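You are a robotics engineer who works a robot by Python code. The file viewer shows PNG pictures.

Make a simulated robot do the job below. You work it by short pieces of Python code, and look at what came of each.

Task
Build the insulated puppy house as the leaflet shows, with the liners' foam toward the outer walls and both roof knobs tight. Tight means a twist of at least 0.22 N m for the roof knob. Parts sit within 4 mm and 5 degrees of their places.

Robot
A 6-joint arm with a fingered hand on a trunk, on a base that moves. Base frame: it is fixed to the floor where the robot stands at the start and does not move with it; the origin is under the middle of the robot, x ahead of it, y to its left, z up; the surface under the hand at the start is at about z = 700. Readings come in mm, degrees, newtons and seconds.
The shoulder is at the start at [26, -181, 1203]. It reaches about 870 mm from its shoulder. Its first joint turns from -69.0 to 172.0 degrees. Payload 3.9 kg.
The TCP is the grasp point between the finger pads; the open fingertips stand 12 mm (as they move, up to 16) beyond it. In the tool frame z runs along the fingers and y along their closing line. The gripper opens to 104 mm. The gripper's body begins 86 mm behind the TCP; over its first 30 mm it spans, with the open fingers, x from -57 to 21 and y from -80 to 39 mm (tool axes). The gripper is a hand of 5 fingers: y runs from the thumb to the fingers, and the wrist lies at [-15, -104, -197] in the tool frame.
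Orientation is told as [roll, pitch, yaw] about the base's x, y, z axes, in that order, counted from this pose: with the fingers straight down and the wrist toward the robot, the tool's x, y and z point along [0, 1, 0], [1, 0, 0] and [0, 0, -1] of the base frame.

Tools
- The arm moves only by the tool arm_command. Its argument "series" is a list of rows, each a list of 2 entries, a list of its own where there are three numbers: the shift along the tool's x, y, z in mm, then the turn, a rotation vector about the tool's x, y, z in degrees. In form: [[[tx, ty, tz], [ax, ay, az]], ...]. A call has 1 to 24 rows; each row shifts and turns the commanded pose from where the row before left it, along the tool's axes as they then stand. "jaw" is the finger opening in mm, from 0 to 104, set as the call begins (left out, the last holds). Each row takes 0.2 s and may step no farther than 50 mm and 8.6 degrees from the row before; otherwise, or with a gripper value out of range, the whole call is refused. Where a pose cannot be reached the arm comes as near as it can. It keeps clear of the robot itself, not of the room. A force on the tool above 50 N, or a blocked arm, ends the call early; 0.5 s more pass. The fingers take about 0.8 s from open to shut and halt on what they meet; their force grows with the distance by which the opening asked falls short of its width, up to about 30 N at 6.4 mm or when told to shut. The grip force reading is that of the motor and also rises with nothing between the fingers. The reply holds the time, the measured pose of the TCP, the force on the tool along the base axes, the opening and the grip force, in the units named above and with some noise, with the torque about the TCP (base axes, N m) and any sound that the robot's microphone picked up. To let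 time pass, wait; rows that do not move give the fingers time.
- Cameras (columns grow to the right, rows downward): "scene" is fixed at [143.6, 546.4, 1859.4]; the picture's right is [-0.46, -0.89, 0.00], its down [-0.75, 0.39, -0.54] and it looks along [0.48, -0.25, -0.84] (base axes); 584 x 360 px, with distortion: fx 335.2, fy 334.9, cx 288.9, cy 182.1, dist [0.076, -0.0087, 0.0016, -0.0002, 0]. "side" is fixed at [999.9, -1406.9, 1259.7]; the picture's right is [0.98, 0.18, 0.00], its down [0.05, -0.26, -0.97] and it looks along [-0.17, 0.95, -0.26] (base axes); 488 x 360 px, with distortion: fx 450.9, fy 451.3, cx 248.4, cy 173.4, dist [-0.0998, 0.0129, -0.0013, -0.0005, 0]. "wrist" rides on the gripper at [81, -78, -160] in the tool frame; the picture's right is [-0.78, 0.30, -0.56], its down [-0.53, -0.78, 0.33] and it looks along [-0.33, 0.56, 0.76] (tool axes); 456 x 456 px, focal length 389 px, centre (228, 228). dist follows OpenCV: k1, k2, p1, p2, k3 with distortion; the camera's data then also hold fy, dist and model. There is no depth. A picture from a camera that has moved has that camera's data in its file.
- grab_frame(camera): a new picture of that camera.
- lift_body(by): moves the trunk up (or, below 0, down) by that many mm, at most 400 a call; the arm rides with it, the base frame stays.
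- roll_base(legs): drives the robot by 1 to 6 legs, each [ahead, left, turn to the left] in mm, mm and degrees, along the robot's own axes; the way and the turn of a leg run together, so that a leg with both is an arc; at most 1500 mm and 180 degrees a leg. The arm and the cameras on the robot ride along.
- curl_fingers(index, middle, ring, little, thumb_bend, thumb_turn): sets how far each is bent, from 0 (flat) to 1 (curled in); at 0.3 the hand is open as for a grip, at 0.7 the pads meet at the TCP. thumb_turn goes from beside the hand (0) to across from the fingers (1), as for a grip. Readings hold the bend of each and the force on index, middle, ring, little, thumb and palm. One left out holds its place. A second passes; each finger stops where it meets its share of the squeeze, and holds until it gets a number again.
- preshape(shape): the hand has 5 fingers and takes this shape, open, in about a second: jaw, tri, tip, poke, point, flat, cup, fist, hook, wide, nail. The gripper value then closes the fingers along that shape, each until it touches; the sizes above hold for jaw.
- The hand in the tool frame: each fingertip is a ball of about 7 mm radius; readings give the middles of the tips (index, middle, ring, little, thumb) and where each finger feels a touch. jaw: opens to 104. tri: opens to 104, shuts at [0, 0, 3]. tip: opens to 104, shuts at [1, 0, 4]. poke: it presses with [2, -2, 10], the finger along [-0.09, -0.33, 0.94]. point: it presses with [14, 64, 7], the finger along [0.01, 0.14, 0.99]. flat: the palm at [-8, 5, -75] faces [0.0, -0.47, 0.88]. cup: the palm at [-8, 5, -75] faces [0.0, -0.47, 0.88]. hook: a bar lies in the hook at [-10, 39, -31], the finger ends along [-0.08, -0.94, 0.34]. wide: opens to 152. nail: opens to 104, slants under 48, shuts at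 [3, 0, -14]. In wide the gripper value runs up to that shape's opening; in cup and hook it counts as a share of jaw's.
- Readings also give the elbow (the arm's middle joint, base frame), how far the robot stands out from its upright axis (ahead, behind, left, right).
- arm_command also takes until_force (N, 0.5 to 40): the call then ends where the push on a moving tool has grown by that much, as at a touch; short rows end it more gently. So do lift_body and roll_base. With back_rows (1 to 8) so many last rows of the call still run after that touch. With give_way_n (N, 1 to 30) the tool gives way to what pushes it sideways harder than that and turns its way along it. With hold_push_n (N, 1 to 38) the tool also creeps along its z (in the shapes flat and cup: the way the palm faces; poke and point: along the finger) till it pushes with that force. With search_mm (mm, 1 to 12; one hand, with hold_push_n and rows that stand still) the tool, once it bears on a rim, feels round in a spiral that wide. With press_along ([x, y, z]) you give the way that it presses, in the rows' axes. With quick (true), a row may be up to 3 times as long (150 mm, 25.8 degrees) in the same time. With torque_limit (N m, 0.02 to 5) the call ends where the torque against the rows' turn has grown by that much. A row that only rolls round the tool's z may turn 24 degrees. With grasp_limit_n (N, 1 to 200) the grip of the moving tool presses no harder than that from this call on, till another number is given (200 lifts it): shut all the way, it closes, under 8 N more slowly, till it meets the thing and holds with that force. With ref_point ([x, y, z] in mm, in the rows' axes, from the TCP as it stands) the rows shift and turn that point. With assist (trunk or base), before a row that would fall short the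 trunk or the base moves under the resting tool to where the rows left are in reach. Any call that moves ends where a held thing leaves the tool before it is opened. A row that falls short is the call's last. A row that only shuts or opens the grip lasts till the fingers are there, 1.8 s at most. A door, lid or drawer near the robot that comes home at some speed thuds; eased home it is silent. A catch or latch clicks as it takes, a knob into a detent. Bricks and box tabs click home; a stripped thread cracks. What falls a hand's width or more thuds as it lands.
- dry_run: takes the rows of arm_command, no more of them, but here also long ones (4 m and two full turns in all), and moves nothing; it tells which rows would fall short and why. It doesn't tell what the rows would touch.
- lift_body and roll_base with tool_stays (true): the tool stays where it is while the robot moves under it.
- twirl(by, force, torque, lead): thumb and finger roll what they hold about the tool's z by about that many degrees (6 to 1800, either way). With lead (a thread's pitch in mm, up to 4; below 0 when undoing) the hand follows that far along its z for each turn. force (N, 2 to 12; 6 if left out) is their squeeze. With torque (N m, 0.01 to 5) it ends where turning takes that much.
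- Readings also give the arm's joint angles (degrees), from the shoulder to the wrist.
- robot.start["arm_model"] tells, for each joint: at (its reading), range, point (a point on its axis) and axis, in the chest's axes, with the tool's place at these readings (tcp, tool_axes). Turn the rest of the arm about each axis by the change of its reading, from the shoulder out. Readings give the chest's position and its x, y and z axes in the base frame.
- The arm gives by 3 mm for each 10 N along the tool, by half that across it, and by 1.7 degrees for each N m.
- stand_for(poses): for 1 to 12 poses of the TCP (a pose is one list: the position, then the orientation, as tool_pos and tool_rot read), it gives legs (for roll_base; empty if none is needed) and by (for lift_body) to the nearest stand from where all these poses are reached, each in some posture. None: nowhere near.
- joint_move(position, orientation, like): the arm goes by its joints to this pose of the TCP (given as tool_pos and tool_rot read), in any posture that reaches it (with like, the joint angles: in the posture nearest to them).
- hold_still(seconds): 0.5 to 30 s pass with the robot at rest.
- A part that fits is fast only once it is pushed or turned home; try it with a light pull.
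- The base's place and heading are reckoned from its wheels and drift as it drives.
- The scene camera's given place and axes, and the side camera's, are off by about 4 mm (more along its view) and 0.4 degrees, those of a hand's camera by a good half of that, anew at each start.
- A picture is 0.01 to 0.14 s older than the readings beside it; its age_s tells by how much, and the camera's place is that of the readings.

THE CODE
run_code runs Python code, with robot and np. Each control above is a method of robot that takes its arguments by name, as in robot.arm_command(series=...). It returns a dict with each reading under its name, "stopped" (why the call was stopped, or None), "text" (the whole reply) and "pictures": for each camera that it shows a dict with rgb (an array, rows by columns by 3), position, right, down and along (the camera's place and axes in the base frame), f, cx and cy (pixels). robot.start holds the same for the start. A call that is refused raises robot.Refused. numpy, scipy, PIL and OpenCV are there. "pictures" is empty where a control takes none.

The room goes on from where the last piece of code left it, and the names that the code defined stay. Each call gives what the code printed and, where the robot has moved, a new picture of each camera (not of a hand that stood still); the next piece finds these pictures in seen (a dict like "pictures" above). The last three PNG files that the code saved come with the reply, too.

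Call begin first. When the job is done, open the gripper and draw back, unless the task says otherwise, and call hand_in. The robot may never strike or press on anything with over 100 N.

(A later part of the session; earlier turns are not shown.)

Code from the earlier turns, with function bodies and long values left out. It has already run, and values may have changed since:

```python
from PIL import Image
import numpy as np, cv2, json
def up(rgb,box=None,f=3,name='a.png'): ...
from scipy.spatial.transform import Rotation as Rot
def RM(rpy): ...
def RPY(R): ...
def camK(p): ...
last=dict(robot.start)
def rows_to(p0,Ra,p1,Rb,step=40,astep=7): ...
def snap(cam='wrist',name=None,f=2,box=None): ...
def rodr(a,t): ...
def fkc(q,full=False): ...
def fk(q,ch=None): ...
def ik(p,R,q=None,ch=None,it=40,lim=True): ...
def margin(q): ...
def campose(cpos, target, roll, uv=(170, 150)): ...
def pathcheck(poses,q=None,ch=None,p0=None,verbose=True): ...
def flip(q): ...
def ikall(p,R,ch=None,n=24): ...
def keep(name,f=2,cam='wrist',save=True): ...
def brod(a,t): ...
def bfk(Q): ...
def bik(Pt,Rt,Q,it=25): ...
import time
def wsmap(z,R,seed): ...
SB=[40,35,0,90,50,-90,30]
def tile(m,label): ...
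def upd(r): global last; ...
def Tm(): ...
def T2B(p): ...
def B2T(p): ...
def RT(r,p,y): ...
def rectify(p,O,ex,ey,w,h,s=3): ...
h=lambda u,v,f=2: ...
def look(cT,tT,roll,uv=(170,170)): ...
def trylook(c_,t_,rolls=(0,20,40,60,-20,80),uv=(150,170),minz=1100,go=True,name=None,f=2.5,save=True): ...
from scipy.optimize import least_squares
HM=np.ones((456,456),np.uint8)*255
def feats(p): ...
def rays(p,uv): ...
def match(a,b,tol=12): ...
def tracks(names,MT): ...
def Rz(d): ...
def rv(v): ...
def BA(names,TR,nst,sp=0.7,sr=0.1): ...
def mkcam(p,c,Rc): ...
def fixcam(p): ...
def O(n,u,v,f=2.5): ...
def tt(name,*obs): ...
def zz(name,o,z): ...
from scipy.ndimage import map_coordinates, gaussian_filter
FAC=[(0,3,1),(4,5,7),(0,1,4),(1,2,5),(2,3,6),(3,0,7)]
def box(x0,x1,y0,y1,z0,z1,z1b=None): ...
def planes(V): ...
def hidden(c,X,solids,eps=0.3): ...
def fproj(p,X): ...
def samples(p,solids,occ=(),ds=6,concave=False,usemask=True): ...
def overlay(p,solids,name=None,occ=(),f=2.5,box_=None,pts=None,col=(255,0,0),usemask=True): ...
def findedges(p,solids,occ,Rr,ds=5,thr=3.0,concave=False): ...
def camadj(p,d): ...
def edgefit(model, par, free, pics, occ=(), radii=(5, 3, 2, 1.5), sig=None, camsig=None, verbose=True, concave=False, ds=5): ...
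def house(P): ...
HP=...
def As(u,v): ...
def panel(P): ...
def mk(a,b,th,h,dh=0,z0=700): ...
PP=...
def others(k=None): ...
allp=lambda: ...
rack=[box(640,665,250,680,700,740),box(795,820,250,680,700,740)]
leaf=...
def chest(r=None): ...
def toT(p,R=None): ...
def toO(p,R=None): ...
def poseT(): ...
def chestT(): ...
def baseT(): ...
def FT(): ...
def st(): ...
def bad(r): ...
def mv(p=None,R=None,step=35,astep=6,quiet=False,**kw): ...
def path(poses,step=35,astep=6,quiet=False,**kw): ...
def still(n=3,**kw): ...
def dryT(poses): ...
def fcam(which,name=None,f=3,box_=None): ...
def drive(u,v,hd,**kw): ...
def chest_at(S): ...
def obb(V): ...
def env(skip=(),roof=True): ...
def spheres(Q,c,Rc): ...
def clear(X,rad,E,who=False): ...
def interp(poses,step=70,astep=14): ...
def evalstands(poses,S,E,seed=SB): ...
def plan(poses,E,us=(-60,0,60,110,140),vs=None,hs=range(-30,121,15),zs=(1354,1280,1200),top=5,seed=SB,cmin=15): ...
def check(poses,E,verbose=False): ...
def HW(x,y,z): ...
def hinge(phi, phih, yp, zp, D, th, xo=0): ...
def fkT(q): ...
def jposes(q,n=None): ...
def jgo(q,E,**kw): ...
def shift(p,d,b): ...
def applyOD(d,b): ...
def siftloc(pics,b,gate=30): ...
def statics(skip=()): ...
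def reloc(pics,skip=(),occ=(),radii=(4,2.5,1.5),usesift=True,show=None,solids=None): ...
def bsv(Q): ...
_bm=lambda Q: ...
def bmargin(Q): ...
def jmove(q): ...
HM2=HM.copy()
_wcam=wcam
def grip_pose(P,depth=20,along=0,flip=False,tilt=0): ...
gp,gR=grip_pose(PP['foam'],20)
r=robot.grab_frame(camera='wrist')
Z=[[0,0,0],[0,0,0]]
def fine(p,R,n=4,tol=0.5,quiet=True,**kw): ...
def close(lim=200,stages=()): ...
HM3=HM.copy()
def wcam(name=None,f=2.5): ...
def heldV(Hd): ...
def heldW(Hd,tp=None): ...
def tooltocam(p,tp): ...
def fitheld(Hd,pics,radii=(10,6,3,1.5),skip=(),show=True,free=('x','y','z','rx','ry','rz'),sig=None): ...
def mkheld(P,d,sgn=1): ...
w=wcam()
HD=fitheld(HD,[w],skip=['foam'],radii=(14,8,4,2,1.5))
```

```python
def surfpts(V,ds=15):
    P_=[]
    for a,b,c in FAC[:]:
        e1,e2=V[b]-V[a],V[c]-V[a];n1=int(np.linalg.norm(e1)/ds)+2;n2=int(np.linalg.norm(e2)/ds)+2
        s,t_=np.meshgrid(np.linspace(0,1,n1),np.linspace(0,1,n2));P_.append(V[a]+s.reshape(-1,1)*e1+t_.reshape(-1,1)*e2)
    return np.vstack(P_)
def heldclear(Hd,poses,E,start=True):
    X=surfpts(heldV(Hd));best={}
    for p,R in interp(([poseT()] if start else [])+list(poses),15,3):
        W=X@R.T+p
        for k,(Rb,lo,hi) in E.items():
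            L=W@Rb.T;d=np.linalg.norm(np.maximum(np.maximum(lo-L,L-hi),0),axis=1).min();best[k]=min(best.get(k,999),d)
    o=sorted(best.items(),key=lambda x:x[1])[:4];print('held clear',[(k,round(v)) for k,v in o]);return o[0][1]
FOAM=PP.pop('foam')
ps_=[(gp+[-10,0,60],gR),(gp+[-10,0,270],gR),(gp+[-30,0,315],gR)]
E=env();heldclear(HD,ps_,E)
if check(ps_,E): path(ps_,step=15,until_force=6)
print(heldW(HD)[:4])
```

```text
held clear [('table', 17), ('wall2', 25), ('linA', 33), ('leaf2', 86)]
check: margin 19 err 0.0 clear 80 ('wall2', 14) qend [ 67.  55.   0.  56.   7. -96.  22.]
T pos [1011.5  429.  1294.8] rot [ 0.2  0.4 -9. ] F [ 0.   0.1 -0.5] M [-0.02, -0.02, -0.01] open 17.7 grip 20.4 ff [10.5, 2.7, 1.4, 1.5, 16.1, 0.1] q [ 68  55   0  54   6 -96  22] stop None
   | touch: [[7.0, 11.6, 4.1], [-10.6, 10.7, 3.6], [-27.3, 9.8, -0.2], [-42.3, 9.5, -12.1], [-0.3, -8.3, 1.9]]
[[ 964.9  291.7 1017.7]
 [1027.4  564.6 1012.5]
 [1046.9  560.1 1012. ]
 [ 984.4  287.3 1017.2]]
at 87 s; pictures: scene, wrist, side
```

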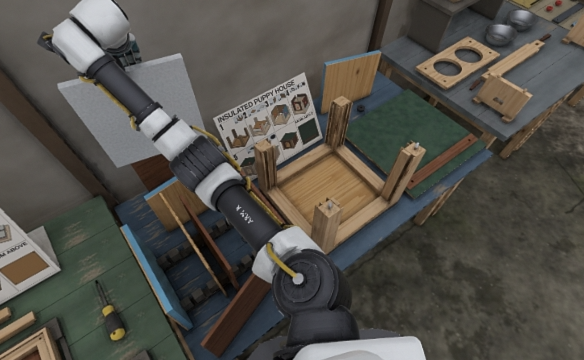

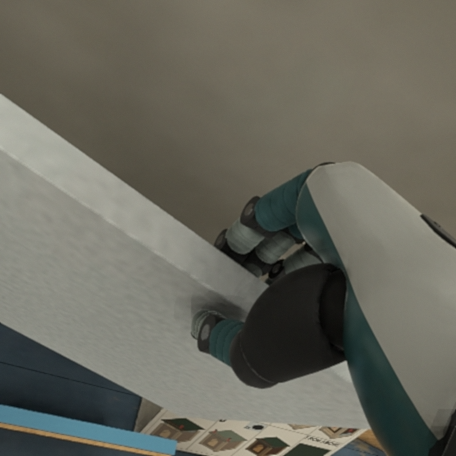

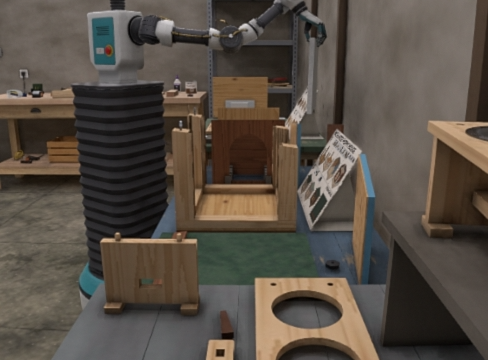

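```python
drive(125,-490,62)
p0_,R0_=poseT();print(heldW(HD)[:4])
E=env()
ps_=[([880,-280,1300],RM([0,0,35])),([740,-40,1290],RM([0,0,80]))]
check(ps_,E,True);heldclear(HD,ps_,E)
```

```text
T pos [ 962.8 -534.6 1294.8] rot [ 0.1  0.4 -7.3] F [-0.4 -0.3  0.4] M [-0.04, 0.01, -0.01] open 17.6 grip 19.8 ff [10.3, 2.0, 2.9, 0.4, 15.6, 0.0] q [ 68  55   0  54   6 -96  22] stop None
   | touch: [[6.6, 11.0, 4.0], [-11.8, 11.1, 2.8], [-27.5, 10.7, 0.8], [-41.9, 8.8, -12.8], [0.5, -9.3, 2.4]]
base [ 112.1 -490.8   59.4]
[[ 920.2 -673.7 1018. ]
 [ 974.6 -399.1 1012.3]
 [ 994.2 -403.  1011.7]
 [ 939.8 -677.6 1017.4]]
[ 962.8 -534.6 1294.8] [ 0.1  0.4 -7.3] [ 69.  55.   0.  53.   6. -95.  21.] 0 208 ('wall', 14)
[ 951.  -498.2 1295.5] [ 0.1  0.3 -1.2] [ 67.  53.   0.  58.   8. -97.  20.] 0 218 ('wall', 14)
[ 939.1 -461.8 1296.3] [0.1 0.3 4.8] [ 67.  50.   0.  61.  10. -99.  17.] 0 228 ('wall', 14)
[ 927.3 -425.5 1297. ] [ 0.1  0.2 10.8] [  67.   47.    0.   63.   11. -100.   15.] 0 238 ('wall', 14)
[ 915.5 -389.1 1297.8] [ 0.1  0.2 16.9] [  68.   44.    0.   64.   11. -100.   11.] 0 248 ('wall', 14)
[ 903.7 -352.7 1298.5] [ 0.1  0.1 22.9] [  70.   40.    0.   63.   11. -100.    8.] 0 259 ('wall', 14)
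[ 891.8 -316.4 1299.3] [ 0.   0.1 29. ] [ 72.  36.   0.  62.  11. -99.   4.] 0 257 ('post-1-1', 3)
[ 880. -280. 1300.] [ 0.  0. 35.] [ 74.  33.   0.  59.  11. -98.   1.] 0 251 ('post-1-1', 3)
[ 860.  -245.7 1298.6] [ 0.   0.  41.4] [ 74.  30.   0.  59.  13. -98.  -2.] 0 241 ('post-1-1', 3)
[ 840.  -211.4 1297.1] [ 0.   0.  47.9] [ 75.  26.   0.  58.  14. -98.  -6.] 0 235 ('post-1-1', 3)
[ 820.  -177.1 1295.7] [ 0.   0.  54.3] [ 77.  23.   0.  55.  14. -97.  -9.] 0 232 ('post-1-1', 3)
[ 800.  -142.9 1294.3] [ 0.   0.  60.7] [ 79.  20.   0.  51.  15. -96. -13.] 0 235 ('post-1-1', 3)
[ 780.  -108.6 1292.9] [ 0.   0.  67.1] [ 82.  16.   0.  45.  16. -93. -18.] 0 245 ('post-1-1', 3)
[ 760.   -74.3 1291.4] [ 0.   0.  73.6] [ 87.  13.   0.  35.  16. -89. -23.] 0 268 ('post-1-1', 3)
[ 740.  -40. 1290.] [ 0.  0. 80.] [102.  10.   0.   4.  16. -73. -31.] 6 338 ('post-1-1', 14)
check: margin -22 err 6.1 clear 208 ('wall', 14) qend [102.  10.   0.   4.  16. -73. -31.]
held clear [('post1-1', 31), ('linB', 57), ('leaf', 114), ('post-11', 126)]
at 96 s; pictures: scene, wrist, side
```

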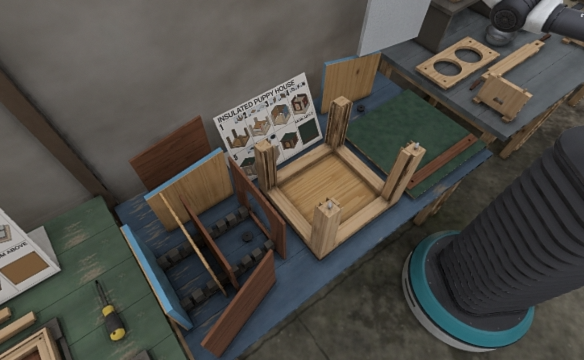

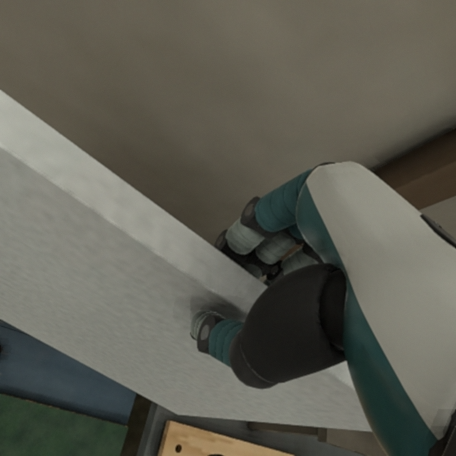

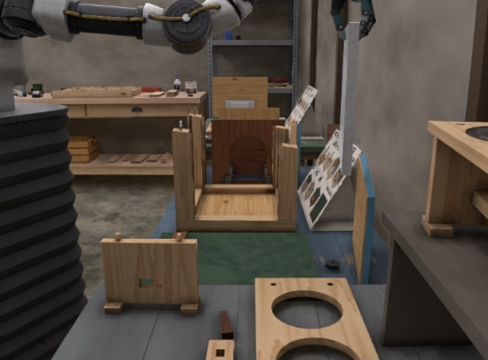

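```python
def genfit(scn,par,sig,radii=(6,4,2.5,1.5),ds=6,verbose=True):
    free=list(sig);x0=np.array([par[k] for k in free],float);sg=np.array([sig[k] for k in free],float);x=x0.copy()
    un=lambda x:{**par,**dict(zip(free,x))}
    for Rr in radii:
        E=[findedges(p,s,o,Rr,ds) for p,s,o,_ in scn(un(x))]
        def res(x,full=False):
            out=[]
            for (p,s,o,wt),e in zip(scn(un(x)),E):
                if e is None: out.append(np.zeros(0));continue
                S=np.array(s);I,Tt,m,nr,w=e;X=S[I[:,0],I[:,1]]*(1-Tt)+S[I[:,0],I[:,2]]*Tt
                r_=((fproj(p,X)-m)*nr).sum(1)
                if full: out.append(r_);continue
                r_=r_*w;sc_=max(0.35,Rr/5);out.append(np.sign(r_)*np.sqrt(np.log1p((r_/sc_)**2))*0.6*wt)
            return out if full else np.r_[np.concatenate(out),(x-x0)/sg]
        so=least_squares(res,x,max_nfev=12,x_scale='jac');x=so.x
    q=un(x);sd=np.sqrt(np.diag(np.linalg.pinv(so.jac.T@so.jac)))
    if verbose:
        print(' '.join('%s=%.2f(%.1f)'%(k,q[k],s_) for k,s_ in zip(free,sd) if not k.startswith('_')))
        print('  n/med:',[(len(r_),round(float(np.median(np.abs(r_))),2)) if len(r_) else 0 for r_ in res(x,True)])
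    return q
def prep(p):
    if 'g' not in p: p['g']=gaussian_filter(np.asarray(p['rgb']).astype(float),(0.5,0.5,0))
    return p
def armocc():
    c,Rc=chestT();X,rad=spheres(np.array([last['joint angles']],float),c[None],Rc[None]);p,R=poseT()
    o=[box(x[0]-r,x[0]+r,x[1]-r,x[1]+r,x[2]-r,x[2]+r) for x,r in zip(X[0],rad*1.05)]
    return o+[box(-55,20,-45,45,-90,14)@R.T+p]
def shot(fixed=True):
    s=dict(w=prep(wcam()),tp=poseT(),arm=armocc())
    if fixed: s['sc']=prep(fcam('scene'));s['sd']=prep(fcam('side'))
    return s
FG=[box(470,700,-905,-850,800,990)]
def locate(Hd,shots,radii=(8,5,3,2,1.5),sb=(8,8,1.2),sh=(1.5,1,1,1.5,1,1.5),show=True,fw=0.35,apply=True,d0=(0,0,0)):
    b=baseT();b3=np.r_[b[:2],0];ST=statics();oc=rack+leaf
    par=dict(Hd or {},bx=d0[0],by=d0[1],ba=d0[2]);sig=dict(zip(('bx','by','ba'),sb))
    if Hd: sig.update(zip(('x','y','z','rx','ry','rz'),sh))
    for i in range(len(shots)):
        for j in range(6): par['_%d%d'%(i,j)]=0;sig['_%d%d'%(i,j)]=0.4 if j<3 else 0.06
    def scn(q):
        d=np.array([q['bx'],q['by'],q['ba']]);Rb=Rz(d[2]);out=[]
        for i,s in enumerate(shots):
            e=np.array([q['_%d%d'%(i,j)] for j in range(6)]);p,R=s['tp'];wt=tooltocam(s['w'],s['tp'])
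            p=Rb@(p-b3)+b3+np.r_[d[:2],0]+e[:3];R=rv(e[3:])@Rb@R
            K,_,Rc,c=camK(wt);w=mkcam(wt,R@c+p,Rc@R.T);hv=[heldV(q)@R.T+p] if Hd else []
            out.append((w,ST+hv,oc,1))
            if 'sc' in s and Hd: out+=[(s['sc'],hv,ST+oc+s['arm'],fw),(s['sd'],hv,ST+oc+s['arm']+FG,fw)]
        return out
    q=genfit(scn,par,sig,radii)
    if show:
        o=scn(q);o=o[-3:] if 'sc' in shots[-1] and Hd else o[-1:]
        ims=[overlay(o[0][0],o[0][1],occ=o[0][2],f=2)]
        if len(o)>1:
            cs=[]
            for p,s,oc_,_ in o[1:]:
                u,v=fproj(p,s[0]).mean(0);u=int(np.clip(u,76,p['rgb'].shape[1]-76));v=int(np.clip(v,76,284));cs.append(overlay(p,s,occ=oc_,f=3,box_=(u-76,v-76,u+76,v+76)))
            ims.append(np.vstack(cs))
        Image.fromarray(np.hstack(ims)).save('a.png')
    if apply: applyOD([q['bx'],q['by'],q['ba']],b);print('base',baseT())
    return {k:q[k] for k in Hd} if Hd else None
path([([880,-280,1300],RM([0,0,35])),([790,-130,1294],RM([0,0,64]))]);still(3)
HD=locate(HD,[shot()],radii=(14,9,6,3,2,1.5),sb=(15,15,2))
```

```text
T pos [ 790.2 -129.1 1294.7] rot [ 0.  -0.3 64.2] F [-0.5  0.3  0.3] M [0.03, 0.02, 0.02] open 17.6 grip 19.8 ff [10.3, 1.8, 3.4, 0.3, 15.7, 0.1] q [ 79  19   0  52  17 -96 -15] stop None
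   | touch: [[6.0, 11.8, 4.2], [-11.1, 9.8, 2.9], [-27.0, 9.3, 0.9], -, [0.0, -8.5, 2.0]]
T pos [ 790.7 -129.7 1294.7] rot [ 0.1 -0.4 64.1] F [ 0.1 -0.  -0.9] M [-0.02, 0.02, 0.01] open 17.3 grip 20.0 ff [10.2, 1.6, 3.5, 0.6, 15.9, 0.0] q [ 79  19   0  52  17 -96 -15] stop None
   | mean force: [-0.05, -0.11, -0.29]
   | touch: [[6.2, 11.4, 4.0], [-10.4, 11.3, 3.9], [-27.4, 9.3, 1.0], [-42.2, 9.3, -12.2], [-0.3, -9.0, 2.5]]
bx=2.44(0.7) by=-8.67(0.9) ba=0.95(0.1) x=0.36(0.7) y=2.27(0.2) z=0.44(0.4) rx=-0.04(0.0) ry=-0.12(0.1) rz=3.21(0.1)
  n/med: [(1294, 0.28), (225, 0.14), (232, 0.27)]
base [ 114.6 -499.5   60.4]
at 100 s; pictures: scene, wrist, side, a.png
```

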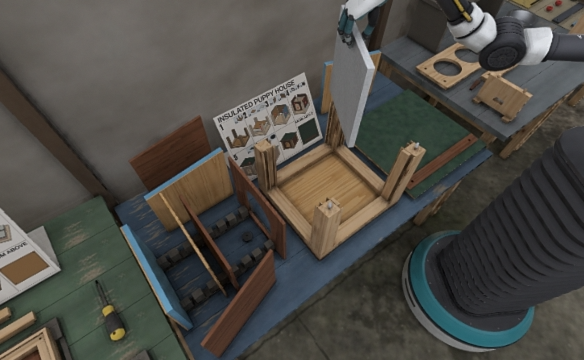

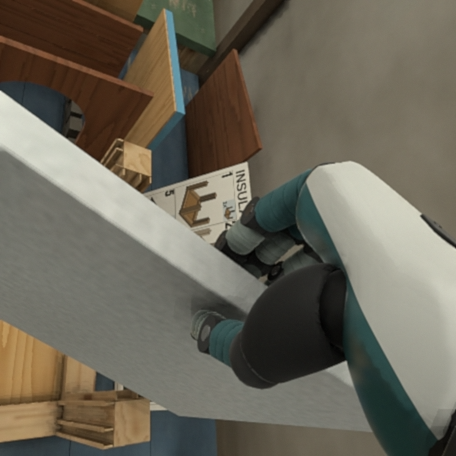

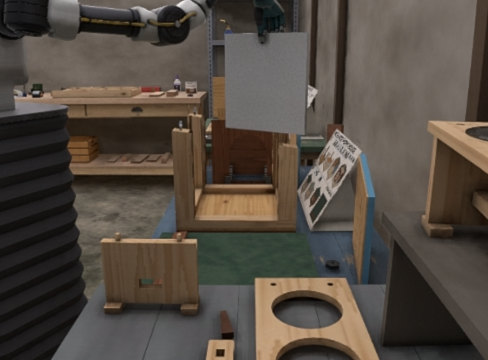

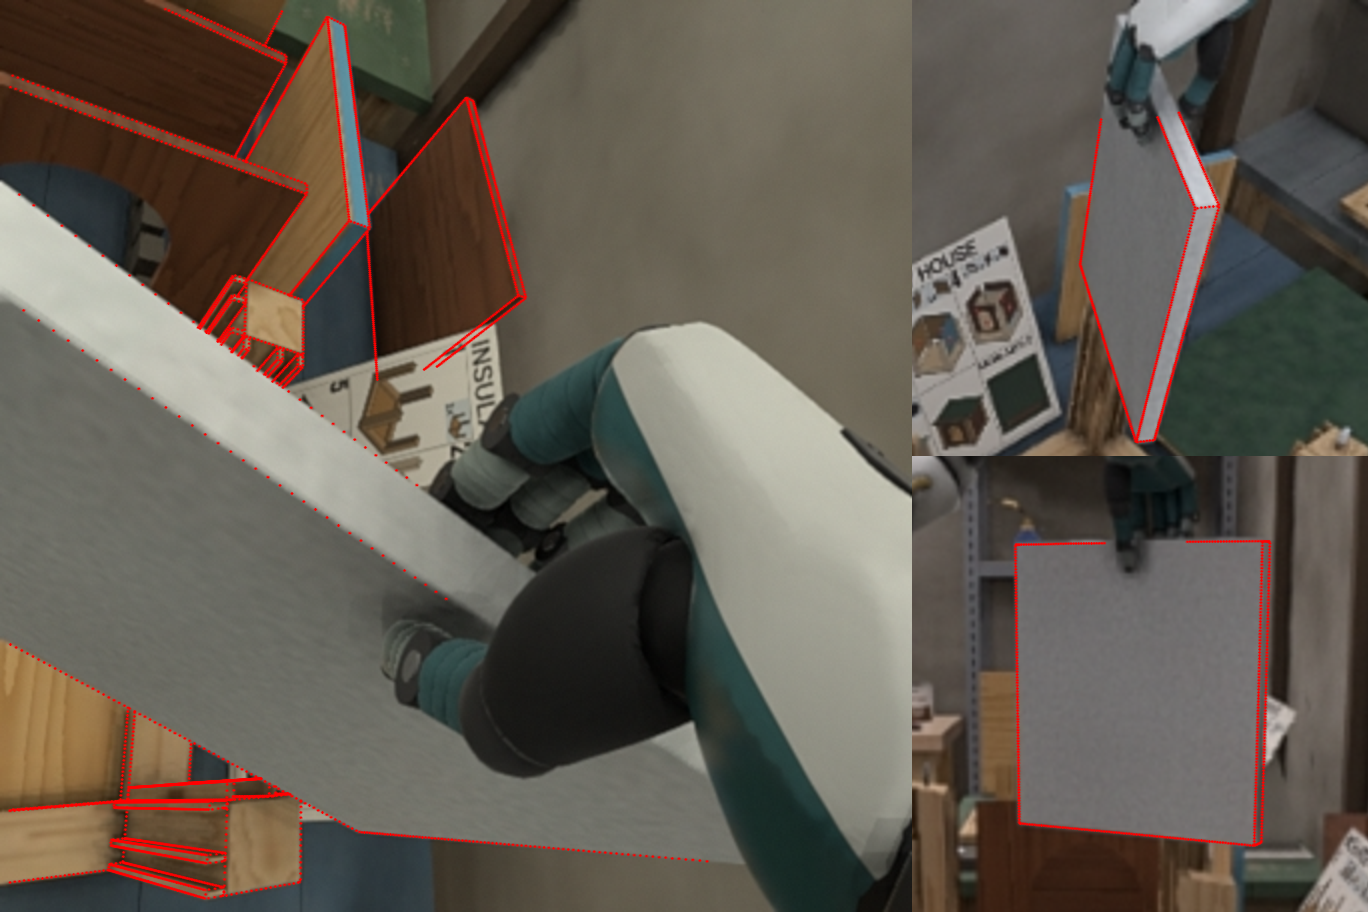

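```python
def tool_for(Hd,pos,Rw):
    # tool pose that puts the held panel's grip origin at pos with the panel axes Rw
    R=Rw@rv([Hd['rx'],Hd['ry'],Hd['rz']]).T;return np.array(pos,float)-R@np.array([Hd['x'],Hd['y'],Hd['z']]),R
E=env()
hi=[poseT(),(HW(0,-30,1285),RM([0,0,93])),(HW(0,20,1200),RM([0,0,93]))]
lo=[(HW(0,20,1130),RM([0,0,93])),(HW(0,115,1000),RM([0,0,93])),hinge(45,40,105,720,280,20),hinge(81,50,149,720,280,20),(hinge(81,50,149,720,280,20)[0]+[0,-50,10],RM([0,-50,90]))]
S=np.array([[u,v,h_,0] for u in (130,155) for v in range(-560,-300,30) for h_ in range(45,90,5)],float)
res_={}
for nm_,ps_,zs in (('hi',hi,[1354]),('lo',lo,[1280,1240,1200])):
    for z in zs:
        S[:,3]=z;res_[nm_,z]=evalstands(ps_,S,E)[:2]
for z in (1280,1240,1200):
    sc_=np.minimum(res_['hi',1354][0],res_['lo',z][0])
    for i in np.argsort(-sc_)[:3]: print(z,S[i,:3],round(res_['hi',1354][0][i]),round(res_['lo',z][0][i]),round(res_['lo',z][1][i]))
```

```text
1280 [ 130. -440.   65.] 2 6 -10
1280 [ 155. -440.   60.] 1 6 -12
1280 [ 130. -410.   60.] 0 10 -15
1240 [ 155. -470.   65.] 2 5 -27
1240 [ 130. -440.   65.] 2 2 -31
1240 [ 130. -410.   55.] 1 6 -25
1200 [ 130. -410.   55.] 1 5 -44
1200 [ 155. -410.   50.] 1 5 -44
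1200 [ 155. -440.   60.] 1 4 -39
at 100 s; pictures: none, as the robot has not moved
```

```python
def segplan(poses,E,S3,zs=(1354,1310,1270,1230,1190),top=4,cmin=20,seed=SB):
    S3=np.array(S3,float);N=len(S3);out=np.zeros((len(poses)-1,len(zs),N));MG=out.copy();CL=out.copy()
    for i in range(len(poses)-1):
        for j,z in enumerate(zs):
            mg,cl,_=evalstands(poses[i:i+2],np.c_[S3,np.full(N,z)],E,seed);MG[i,j]=mg;CL[i,j]=cl;out[i,j]=np.minimum(np.minimum(mg,25),(cl-cmin)*0.5+8)
    sc_=out.max(1).min(0)+0.05*out.max(1).mean(0)
    for k in np.argsort(-sc_)[:top]:
        print(S3[k],'score %.0f'%sc_[k])
        for j,z in enumerate(zs): print('    z',z,' '.join('%4.0f/%-4.0f'%(MG[i,j,k],CL[i,j,k]) for i in range(len(poses)-1)))
    return S3[np.argmax(sc_)]
def grid(us,vs,hs): return [[u,v,h_] for u in us for v in vs for h_ in hs]
seq=[(HW(0,-40,1285),RM([0,0,90])),(HW(0,-20,1150),RM([0,0,93])),(HW(0,20,1010),RM([0,-10,93])),hinge(45,40,105,720,280,20),hinge(81,50,149,720,280,20),(hinge(81,50,149,720,280,20)[0]+[0,-50,10],RM([0,-50,90]))]
t=time.time();segplan(seq,E,grid((100,130,160),range(-620,-200,40),range(35,95,8)),top=3);print(time.time()-t)
```

```text
[ 160. -580.   67.] score 12
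    z 1354   19/183   -99/95    -99/95    -99/46    -99/64  
    z 1310   17/163    15/90     15/26    -99/46    -99/58  
    z 1270   14/144    23/63     24/26     17/40     17/40  
    z 1230  -12/287    20/41     29/26     23/40     27/40  
    z 1190  -99/191    19/24     32/24     21/40     20/40  
[ 100. -500.   59.] score 12
    z 1354   18/184   -99/93    -99/118   -99/46    -99/39  
    z 1310   16/158    11/91     11/26    -99/46    -99/63  
    z 1270    7/139    21/58     22/26    -99/46    -99/53  
    z 1230  -99/259    19/35     28/26     25/40     25/40  
    z 1190  -99/250    17/15     31/15     33/40     32/40  
[ 160. -540.   59.] score 12
    z 1354   16/174     1/97      1/26    -99/46    -99/68  
    z 1310   14/150    21/78     21/26    -99/46    -99/60  
    z 1270   14/130    20/52     27/26     20/40     20/40  
    z 1230    8/114    18/31     27/26     30/40     32/40  
    z 1190  -99/231    16/14     27/14     29/40     27/40  
2.300952434539795
at 100 s; pictures: none, as the robot has not moved
```

```python
drive(145,-545,62);still(2)
HD=locate(HD,[shot()],show=False)
ps_=[(HW(10,-50,1290),RM([0,0,88])),(HW(0,-40,1240),RM([0,0,92]))]
heldclear(HD,ps_,E)
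if check(ps_,E) and path(ps_):
    upd(robot.lift_body(by=-50));st();print(last['chest position'],last['chest axes'])
```

```text
T pos [ 807.2 -155.2 1295.1] rot [ 0.1  0.  66.6] F [-0.6  0.1 -0.7] M [-0.03, 0.03, -0.01] open 17.3 grip 19.9 ff [10.3, 1.5, 3.5, 0.4, 15.9, 0.0] q [ 79  19   0  52  17 -96 -15] stop None
   | touch: [[6.1, 12.8, 4.0], [-10.7, 11.0, 4.3], [-26.8, 9.6, 0.7], [-42.6, 10.3, -12.8], [0.0, -9.2, 1.8]]
base [ 145.4 -548.5   62.1]
T pos [ 808.1 -156.3 1297.4] rot [ 0.  -0.2 66.6] F [-0.2 -0.4 -0.3] M [0.02, -0.03, -0.01] open 17.1 grip 20.1 ff [10.2, 1.9, 3.4, 0.4, 15.9, 0.0] q [ 80  19   0  51  16 -96 -15] stop None
   | mean force: [0.06, 0.12, -0.5]
   | touch: [[6.3, 10.8, 4.9], [-11.5, 10.9, 2.5], [-27.1, 10.1, 1.1], [-42.1, 9.3, -12.4], [0.6, -8.7, 2.1]]
bx=-2.55(0.7) by=2.47(0.9) ba=-0.11(0.1) x=-0.55(0.7) y=2.48(0.2) z=-0.13(0.4) rx=-0.04(0.0) ry=-0.02(0.1) rz=3.21(0.1)
  n/med: [(1151, 0.28), (224, 0.14), (232, 0.54)]
base [ 142.9 -546.1   62. ]
held clear [('post1-1', 30), ('post-1-1', 95), ('leaf', 103), ('linB', 148)]
check: margin 18 err 0.0 clear 218 ('post-1-1', 3) qend [ 76.   8.   0.  49.  24. -94. -30.]
T pos [ 698.3  -64.4 1238. ] rot [ 0.1  0.2 91.8] F [0.6 0.1 0.1] M [0.02, -0.01, -0.01] open 17.7 grip 20.0 ff [10.2, 1.8, 3.4, 0.3, 15.8, 0.0] q [ 76   9   0  49  24 -94 -30] stop None
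   | touch: [[6.1, 10.4, 3.6], [-10.9, 10.1, 2.3], [-27.5, 10.8, 1.5], [-42.3, 8.8, -13.0], [0.0, -9.0, 2.8]]
T pos [ 697.2  -63.1 1187.7] rot [ 0.1  0.1 91.7] F [ 0.2  1.  -1.3] M [0.04, -0.01, 0.02] open 17.0 grip 20.1 ff [10.3, 1.6, 3.4, 0.4, 15.6, 0.0] q [ 75   9   0  51  24 -94 -29] stop None
   | touch: [[5.9, 11.8, 4.1], [-10.8, 11.5, 3.2], [-27.2, 10.4, 1.7], [-41.9, 8.8, -12.9], [0.4, -8.9, 2.1]]
[196.2, -540.7, 1307.6] [[0.3678, 0.9299, -0.0088], [-0.9299, 0.3678, 0.0024], [0.0054, 0.0073, 1.0]]
at 107 s; pictures: scene, wrist, side
```

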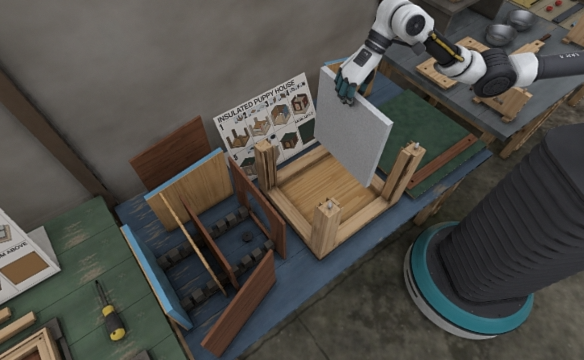

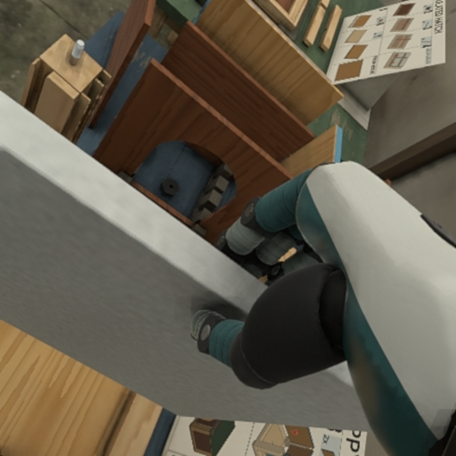

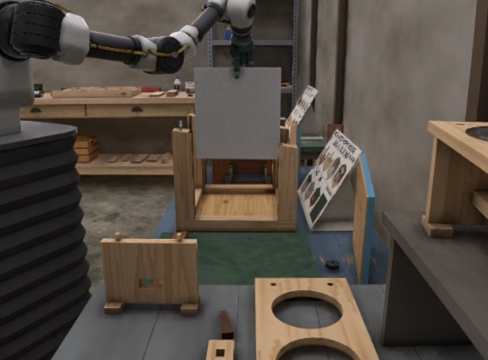

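```python
def hb(Hd,phi,yp,zp,xo=0):
    p,_=hinge(phi,phi,yp,zp,Hd['h']-Hd['d'],Hd['th'],xo);return tool_for(Hd,p,RM([0,-phi,90+HP['yaw']]))
ps_=[hb(HD,8,30,830),hb(HD,15,90,765)]
heldclear(HD,ps_,E)
if check(ps_,E): path(ps_,step=20,until_force=5);still(3)
HD=locate(HD,[shot()],sb=(2,2,.3),sh=(1.5,1,1,5,1,1.5),radii=(14,9,5,3,2,1.5))
print((heldW(HD)-HW(0,0,0))@Rz(HP['yaw']))
```

```text
held clear [('rails', 20), ('post11', 32), ('post-11', 33), ('table', 64)]
check: margin 21 err 0.0 clear 94 ('post-1-1', 5) qend [ 64.   8.   0.  40.  36. -63. -42.]
T pos [ 697.8    1.  1038.4] rot [ -0.9 -14.9  93.9] F [ 0.   0.3 -0.6] M [0.02, 0.01, -0.02] open 17.0 grip 19.7 ff [10.0, 1.8, 3.3, 0.2, 15.5, 0.0] q [ 64   8   0  40  36 -63 -43] stop None
   | touch: [[5.9, 11.1, 3.8], [-9.5, 10.4, 1.9], [-26.6, 10.1, 0.8], -, [-0.1, -9.5, 2.6]]
T pos [ 698.     1.2 1038.5] rot [ -0.8 -15.   94. ] F [-0.8  0.1 -0.7] M [-0.0, -0.01, 0.03] open 17.0 grip 20.5 ff [10.1, 1.8, 3.2, 0.2, 15.6, 0.0] q [ 65   8   0  40  36 -63 -43] stop None
   | mean force: [0.21, 0.19, -0.39]
   | touch: [[6.4, 10.9, 4.3], [-9.6, 10.4, 3.0], [-27.0, 9.7, 1.6], -, [-0.5, -8.7, 1.5]]
bx=1.58(0.7) by=-3.01(0.8) ba=-0.02(0.1) x=-1.42(0.6) y=3.14(0.2) z=0.81(0.4) rx=-0.21(0.0) ry=-0.18(0.1) rz=2.88(0.1)
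  n/med: [(707, 0.27), (201, 0.34), (216, 0.45)]
base [ 144.5 -549.1   61.9]
[[ 144.    90.7  766.2]
 [-136.    87.3  765.3]
 [-136.2  106.6  770.5]
 [ 143.8  110.   771.5]
 [ 144.    11.8 1055.7]
 [-136.     8.5 1054.7]
 [-136.3   27.8 1060. ]
 [ 143.7   31.1 1061. ]]
at 115 s; pictures: scene, wrist, side, a.png
```

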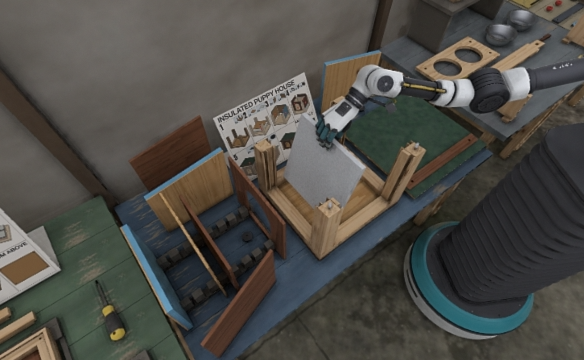

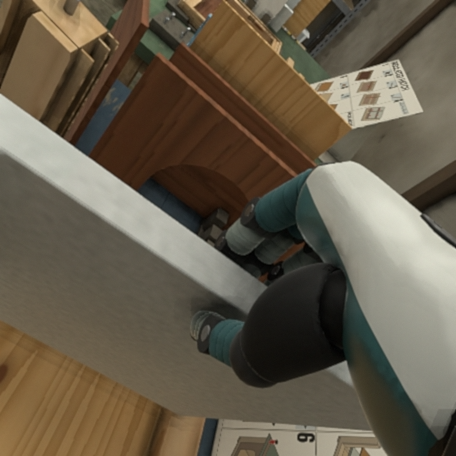

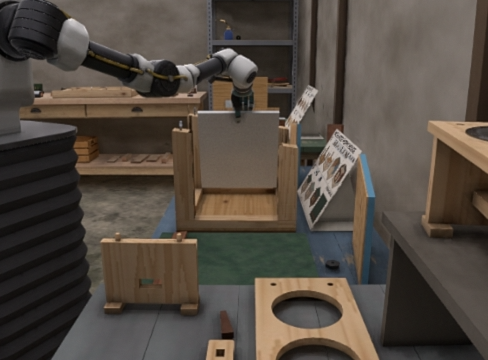

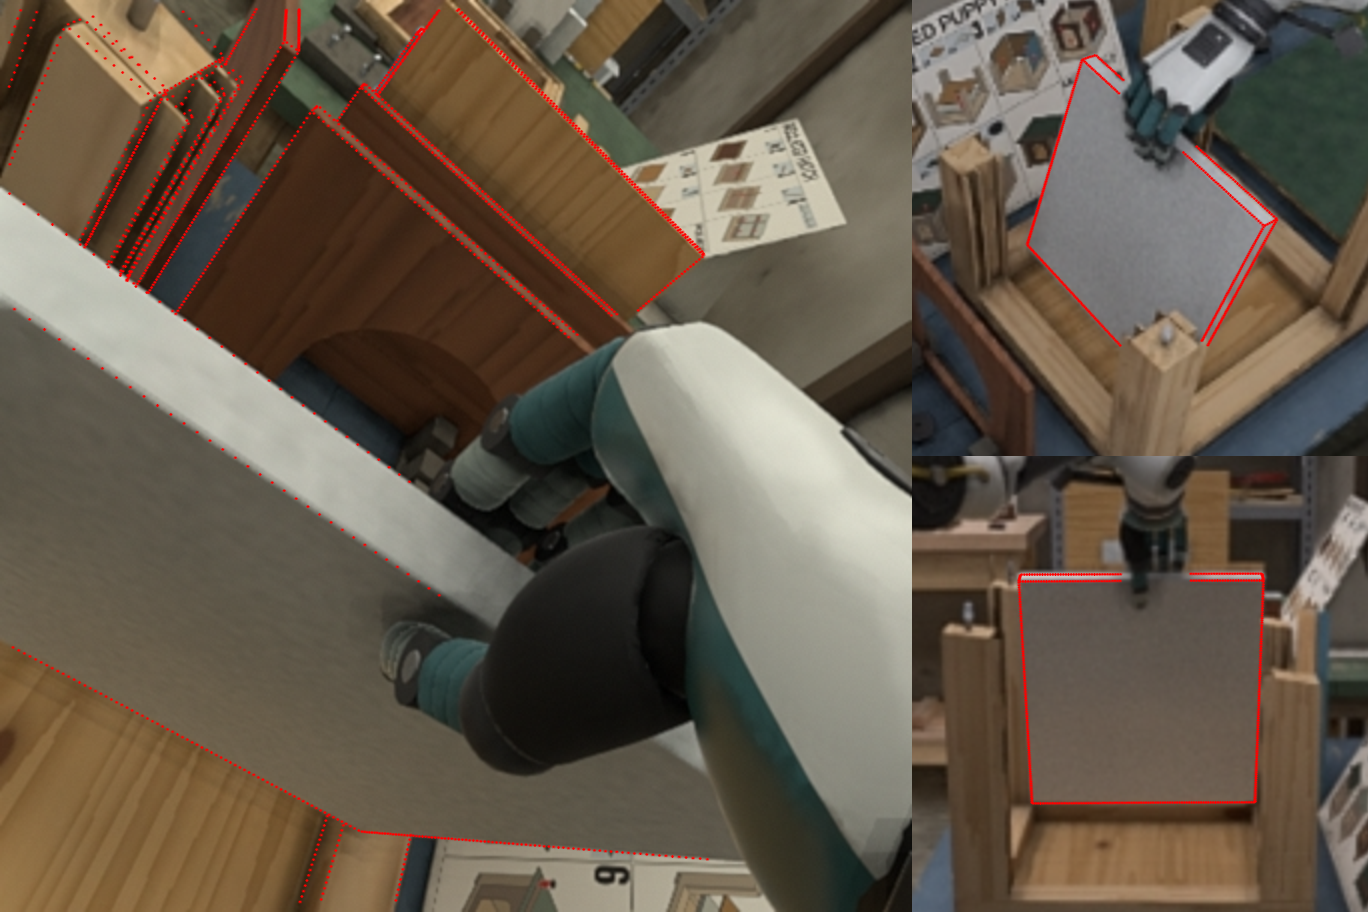

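```python
def inH(V): return (np.array(V)-HW(0,0,0))@Rz(HP['yaw'])
def fine(p,R,n=5,tol=0.6,atol=0.15,quiet=True,gain=0.6,**kw):
    p=np.array(p,float)
    for i in range(n):
        pa,Ra=poseT();w=Rot.from_matrix(Ra.T@R).as_rotvec(degrees=True);e=np.linalg.norm(p-pa);ea=np.linalg.norm(w)
        if not quiet: print('   err',p-pa,round(ea,2))
        if e<tol and ea<atol: break
        g_=1 if (e>5 or ea>1.5) else gain
        r=upd(robot.arm_command(series=rows_to(pa,Ra,pa+(p-pa)*g_,Ra@rv(w*g_),12,3)[:21]+[Z,Z],**kw))
        if bad(r): st();return False
    return True
fine(*hb(HD,17,95,752),quiet=False)
HD=locate(HD,[shot()],sb=(1.5,1.5,.2),show=False,radii=(4,2.5,1.5));print(inH(heldW(HD))[:4])
```

```text
err [ -3.9  -2.4 -16. ] 1.91
   err [ 0.5  1.7 -0.8] 0.13
   err [-0.3  1.1  0. ] 0.32
   err [ 1.1 -0.   0.5] 0.43
   err [ 0.6 -0.7  1.6] 0.11
bx=-0.86(0.6) by=0.21(0.7) ba=0.06(0.1) x=-3.12(0.6) y=2.29(0.2) z=0.41(0.4) rx=0.45(0.0) ry=-0.41(0.1) rz=3.88(0.1)
  n/med: [(690, 0.31), (195, 0.28), (221, 0.36)]
base [ 143.7 -548.9   62. ]
[[ 140.9   88.6  750.6]
 [-139.1   93.6  751.3]
 [-138.7  112.8  756.9]
 [ 141.2  107.8  756.2]]
at 119 s; pictures: scene, wrist, side
```

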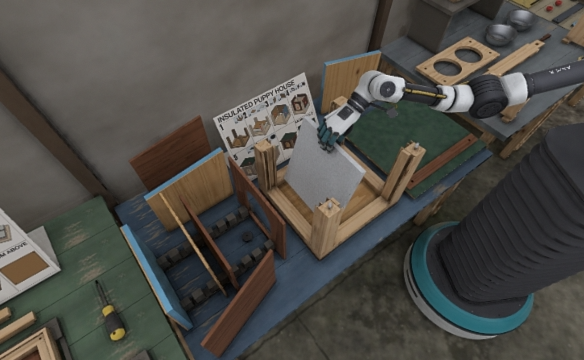

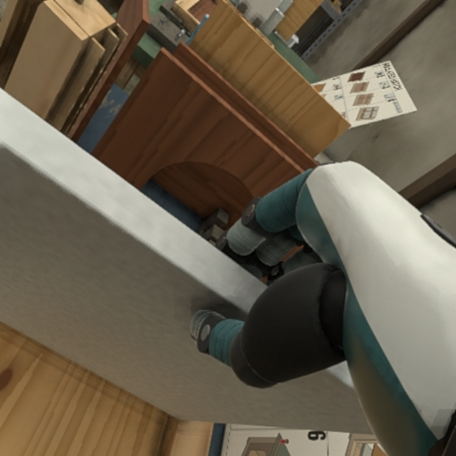

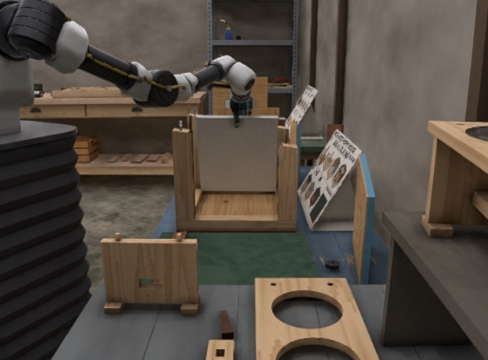

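```python
p_,R_=hb(HD,17,95,714)
mv(p_,R_,step=4,until_force=3)
HD=locate(HD,[shot()],sb=(1.5,1.5,.2),radii=(6,4,2.5,1.5));print(inH(heldW(HD))[:4])
```

```text
T pos [694.   -1.5 990.8] rot [ -0.8 -17.4  94.2] F [ 0.  -0.8  1.8] M [-0.03, 0.0, 0.01] open 17.1 grip 20.2 ff [10.8, 2.2, 3.3, 0.1, 16.4, 0.1] q [ 61   8   0  37  41 -57 -48] stop stopped in row 10: the force on the tool changed by as much as was asked; the commanded pose now lies on the row's line, as far along as the tool got
   | touch: [[6.3, 11.7, 4.3], [-10.4, 10.2, 3.1], [-27.9, 8.6, 1.7], -, [0.6, -8.9, 1.7]]
   | stopped in row 10: the force on the tool changed by as much as was asked; the commanded pose now lies on the row's line, as far along as the tool got
bx=0.21(0.7) by=-0.67(0.7) ba=-0.06(0.1) x=-2.88(0.7) y=3.36(0.2) z=0.12(0.4) rx=0.66(0.0) ry=-0.60(0.1) rz=3.80(0.1)
  n/med: [(663, 0.31), (191, 0.18), (219, 0.68)]
base [ 143.9 -549.6   61.9]
[[ 141.5   95.3  721.3]
 [-138.5   96.   720.2]
 [-138.5  115.1  726. ]
 [ 141.5  114.5  727.1]]
at 122 s; pictures: scene, wrist, side, a.png
```

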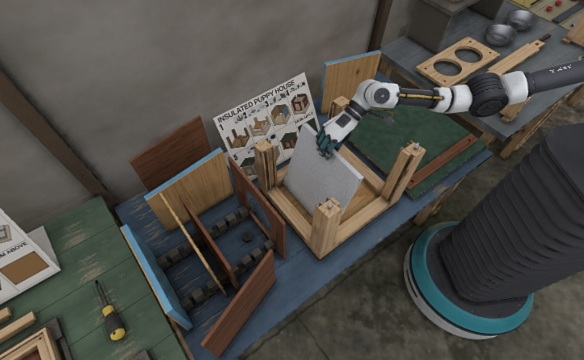

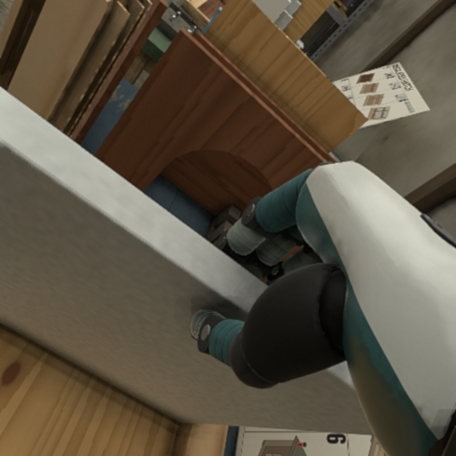

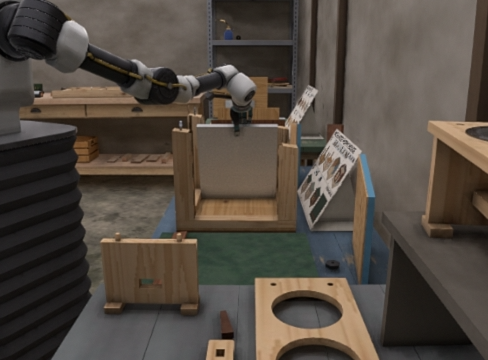

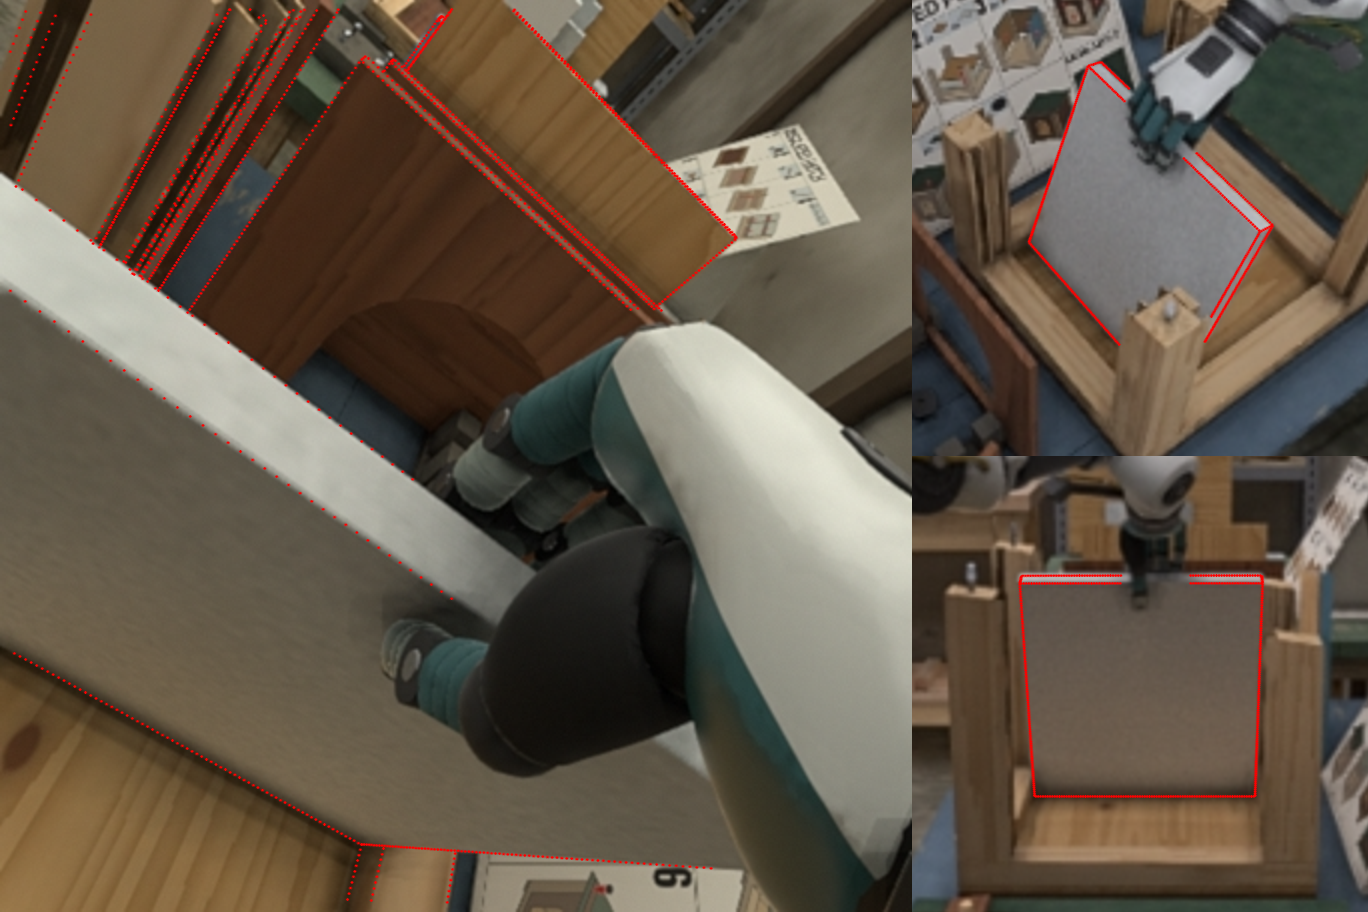

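```python
ps_=[hb(HD,18,96,724,-0.5),hb(HD,25,108,724,-0.5),hb(HD,32,118,724,-0.5)]
if check(ps_,E): path(ps_,step=10,astep=2,until_force=4)
upd(robot.lift_body(by=-75,tool_stays=True,until_force=5));st();print(last['chest position'],last['chest axes'],baseT())
HD=locate(HD,[shot()],sb=(1.5,1.5,.2),radii=(8,4,2.5,1.5),sh=(1,1,1,4,1,1));print(inH(heldW(HD))[:4])
```

```text
check: margin 25 err 0.0 clear 28 ('post-1-1', 13) qend [ 40.  16.   0.  63.  61. -51. -53.]
T pos [694.8 -49.4 966.6] rot [ -1.9 -32.3  94.9] F [ 1.3 -0.4 -0.7] M [-0.03, -0.03, 0.01] open 16.4 grip 19.8 ff [9.8, 1.9, 3.4, 0.2, 15.5, 0.1] q [ 40  16   0  63  61 -51 -53] stop None
   | touch: [[5.5, 10.5, 3.3], [-11.3, 10.1, 3.7], [-27.3, 8.7, 0.7], -, [-0.6, -8.8, 2.7]]
T pos [694.4 -49.7 967.2] rot [ -2.  -32.5  94.9] F [ 0.1  0.2 -1.2] M [-0.04, 0.0, 0.01] open 17.7 grip 20.1 ff [10.6, 2.4, 2.9, 0.2, 16.4, 0.0] q [ 42  17   0  76  55 -59 -40] stop None
   | touch: [[6.2, 12.0, 4.1], [-11.5, 11.2, 3.3], [-27.4, 10.5, 0.6], -, [-0.9, -9.1, 1.4]]
[200.0, -532.7, 1232.7] [[0.3674, 0.9291, -0.0419], [-0.9299, 0.3678, 0.0028], [0.018, 0.0379, 0.9991]] [ 143.9 -549.6   61.9]
bx=-0.01(0.7) by=0.90(0.8) ba=-0.08(0.1) x=-2.25(0.7) y=3.63(0.2) z=0.46(0.5) rx=0.78(0.0) ry=-1.92(0.2) rz=3.86(0.1)
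  n/med: [(541, 0.4), (192, 0.58), (130, 0.45)]
base [ 143.9 -548.7   61.9]
[[ 146.8  115.   728.8]
 [-133.1  118.5  722.7]
 [-133.1  135.5  733.2]
 [ 146.8  132.   739.4]]
at 130 s; pictures: scene, wrist, side, a.png
```

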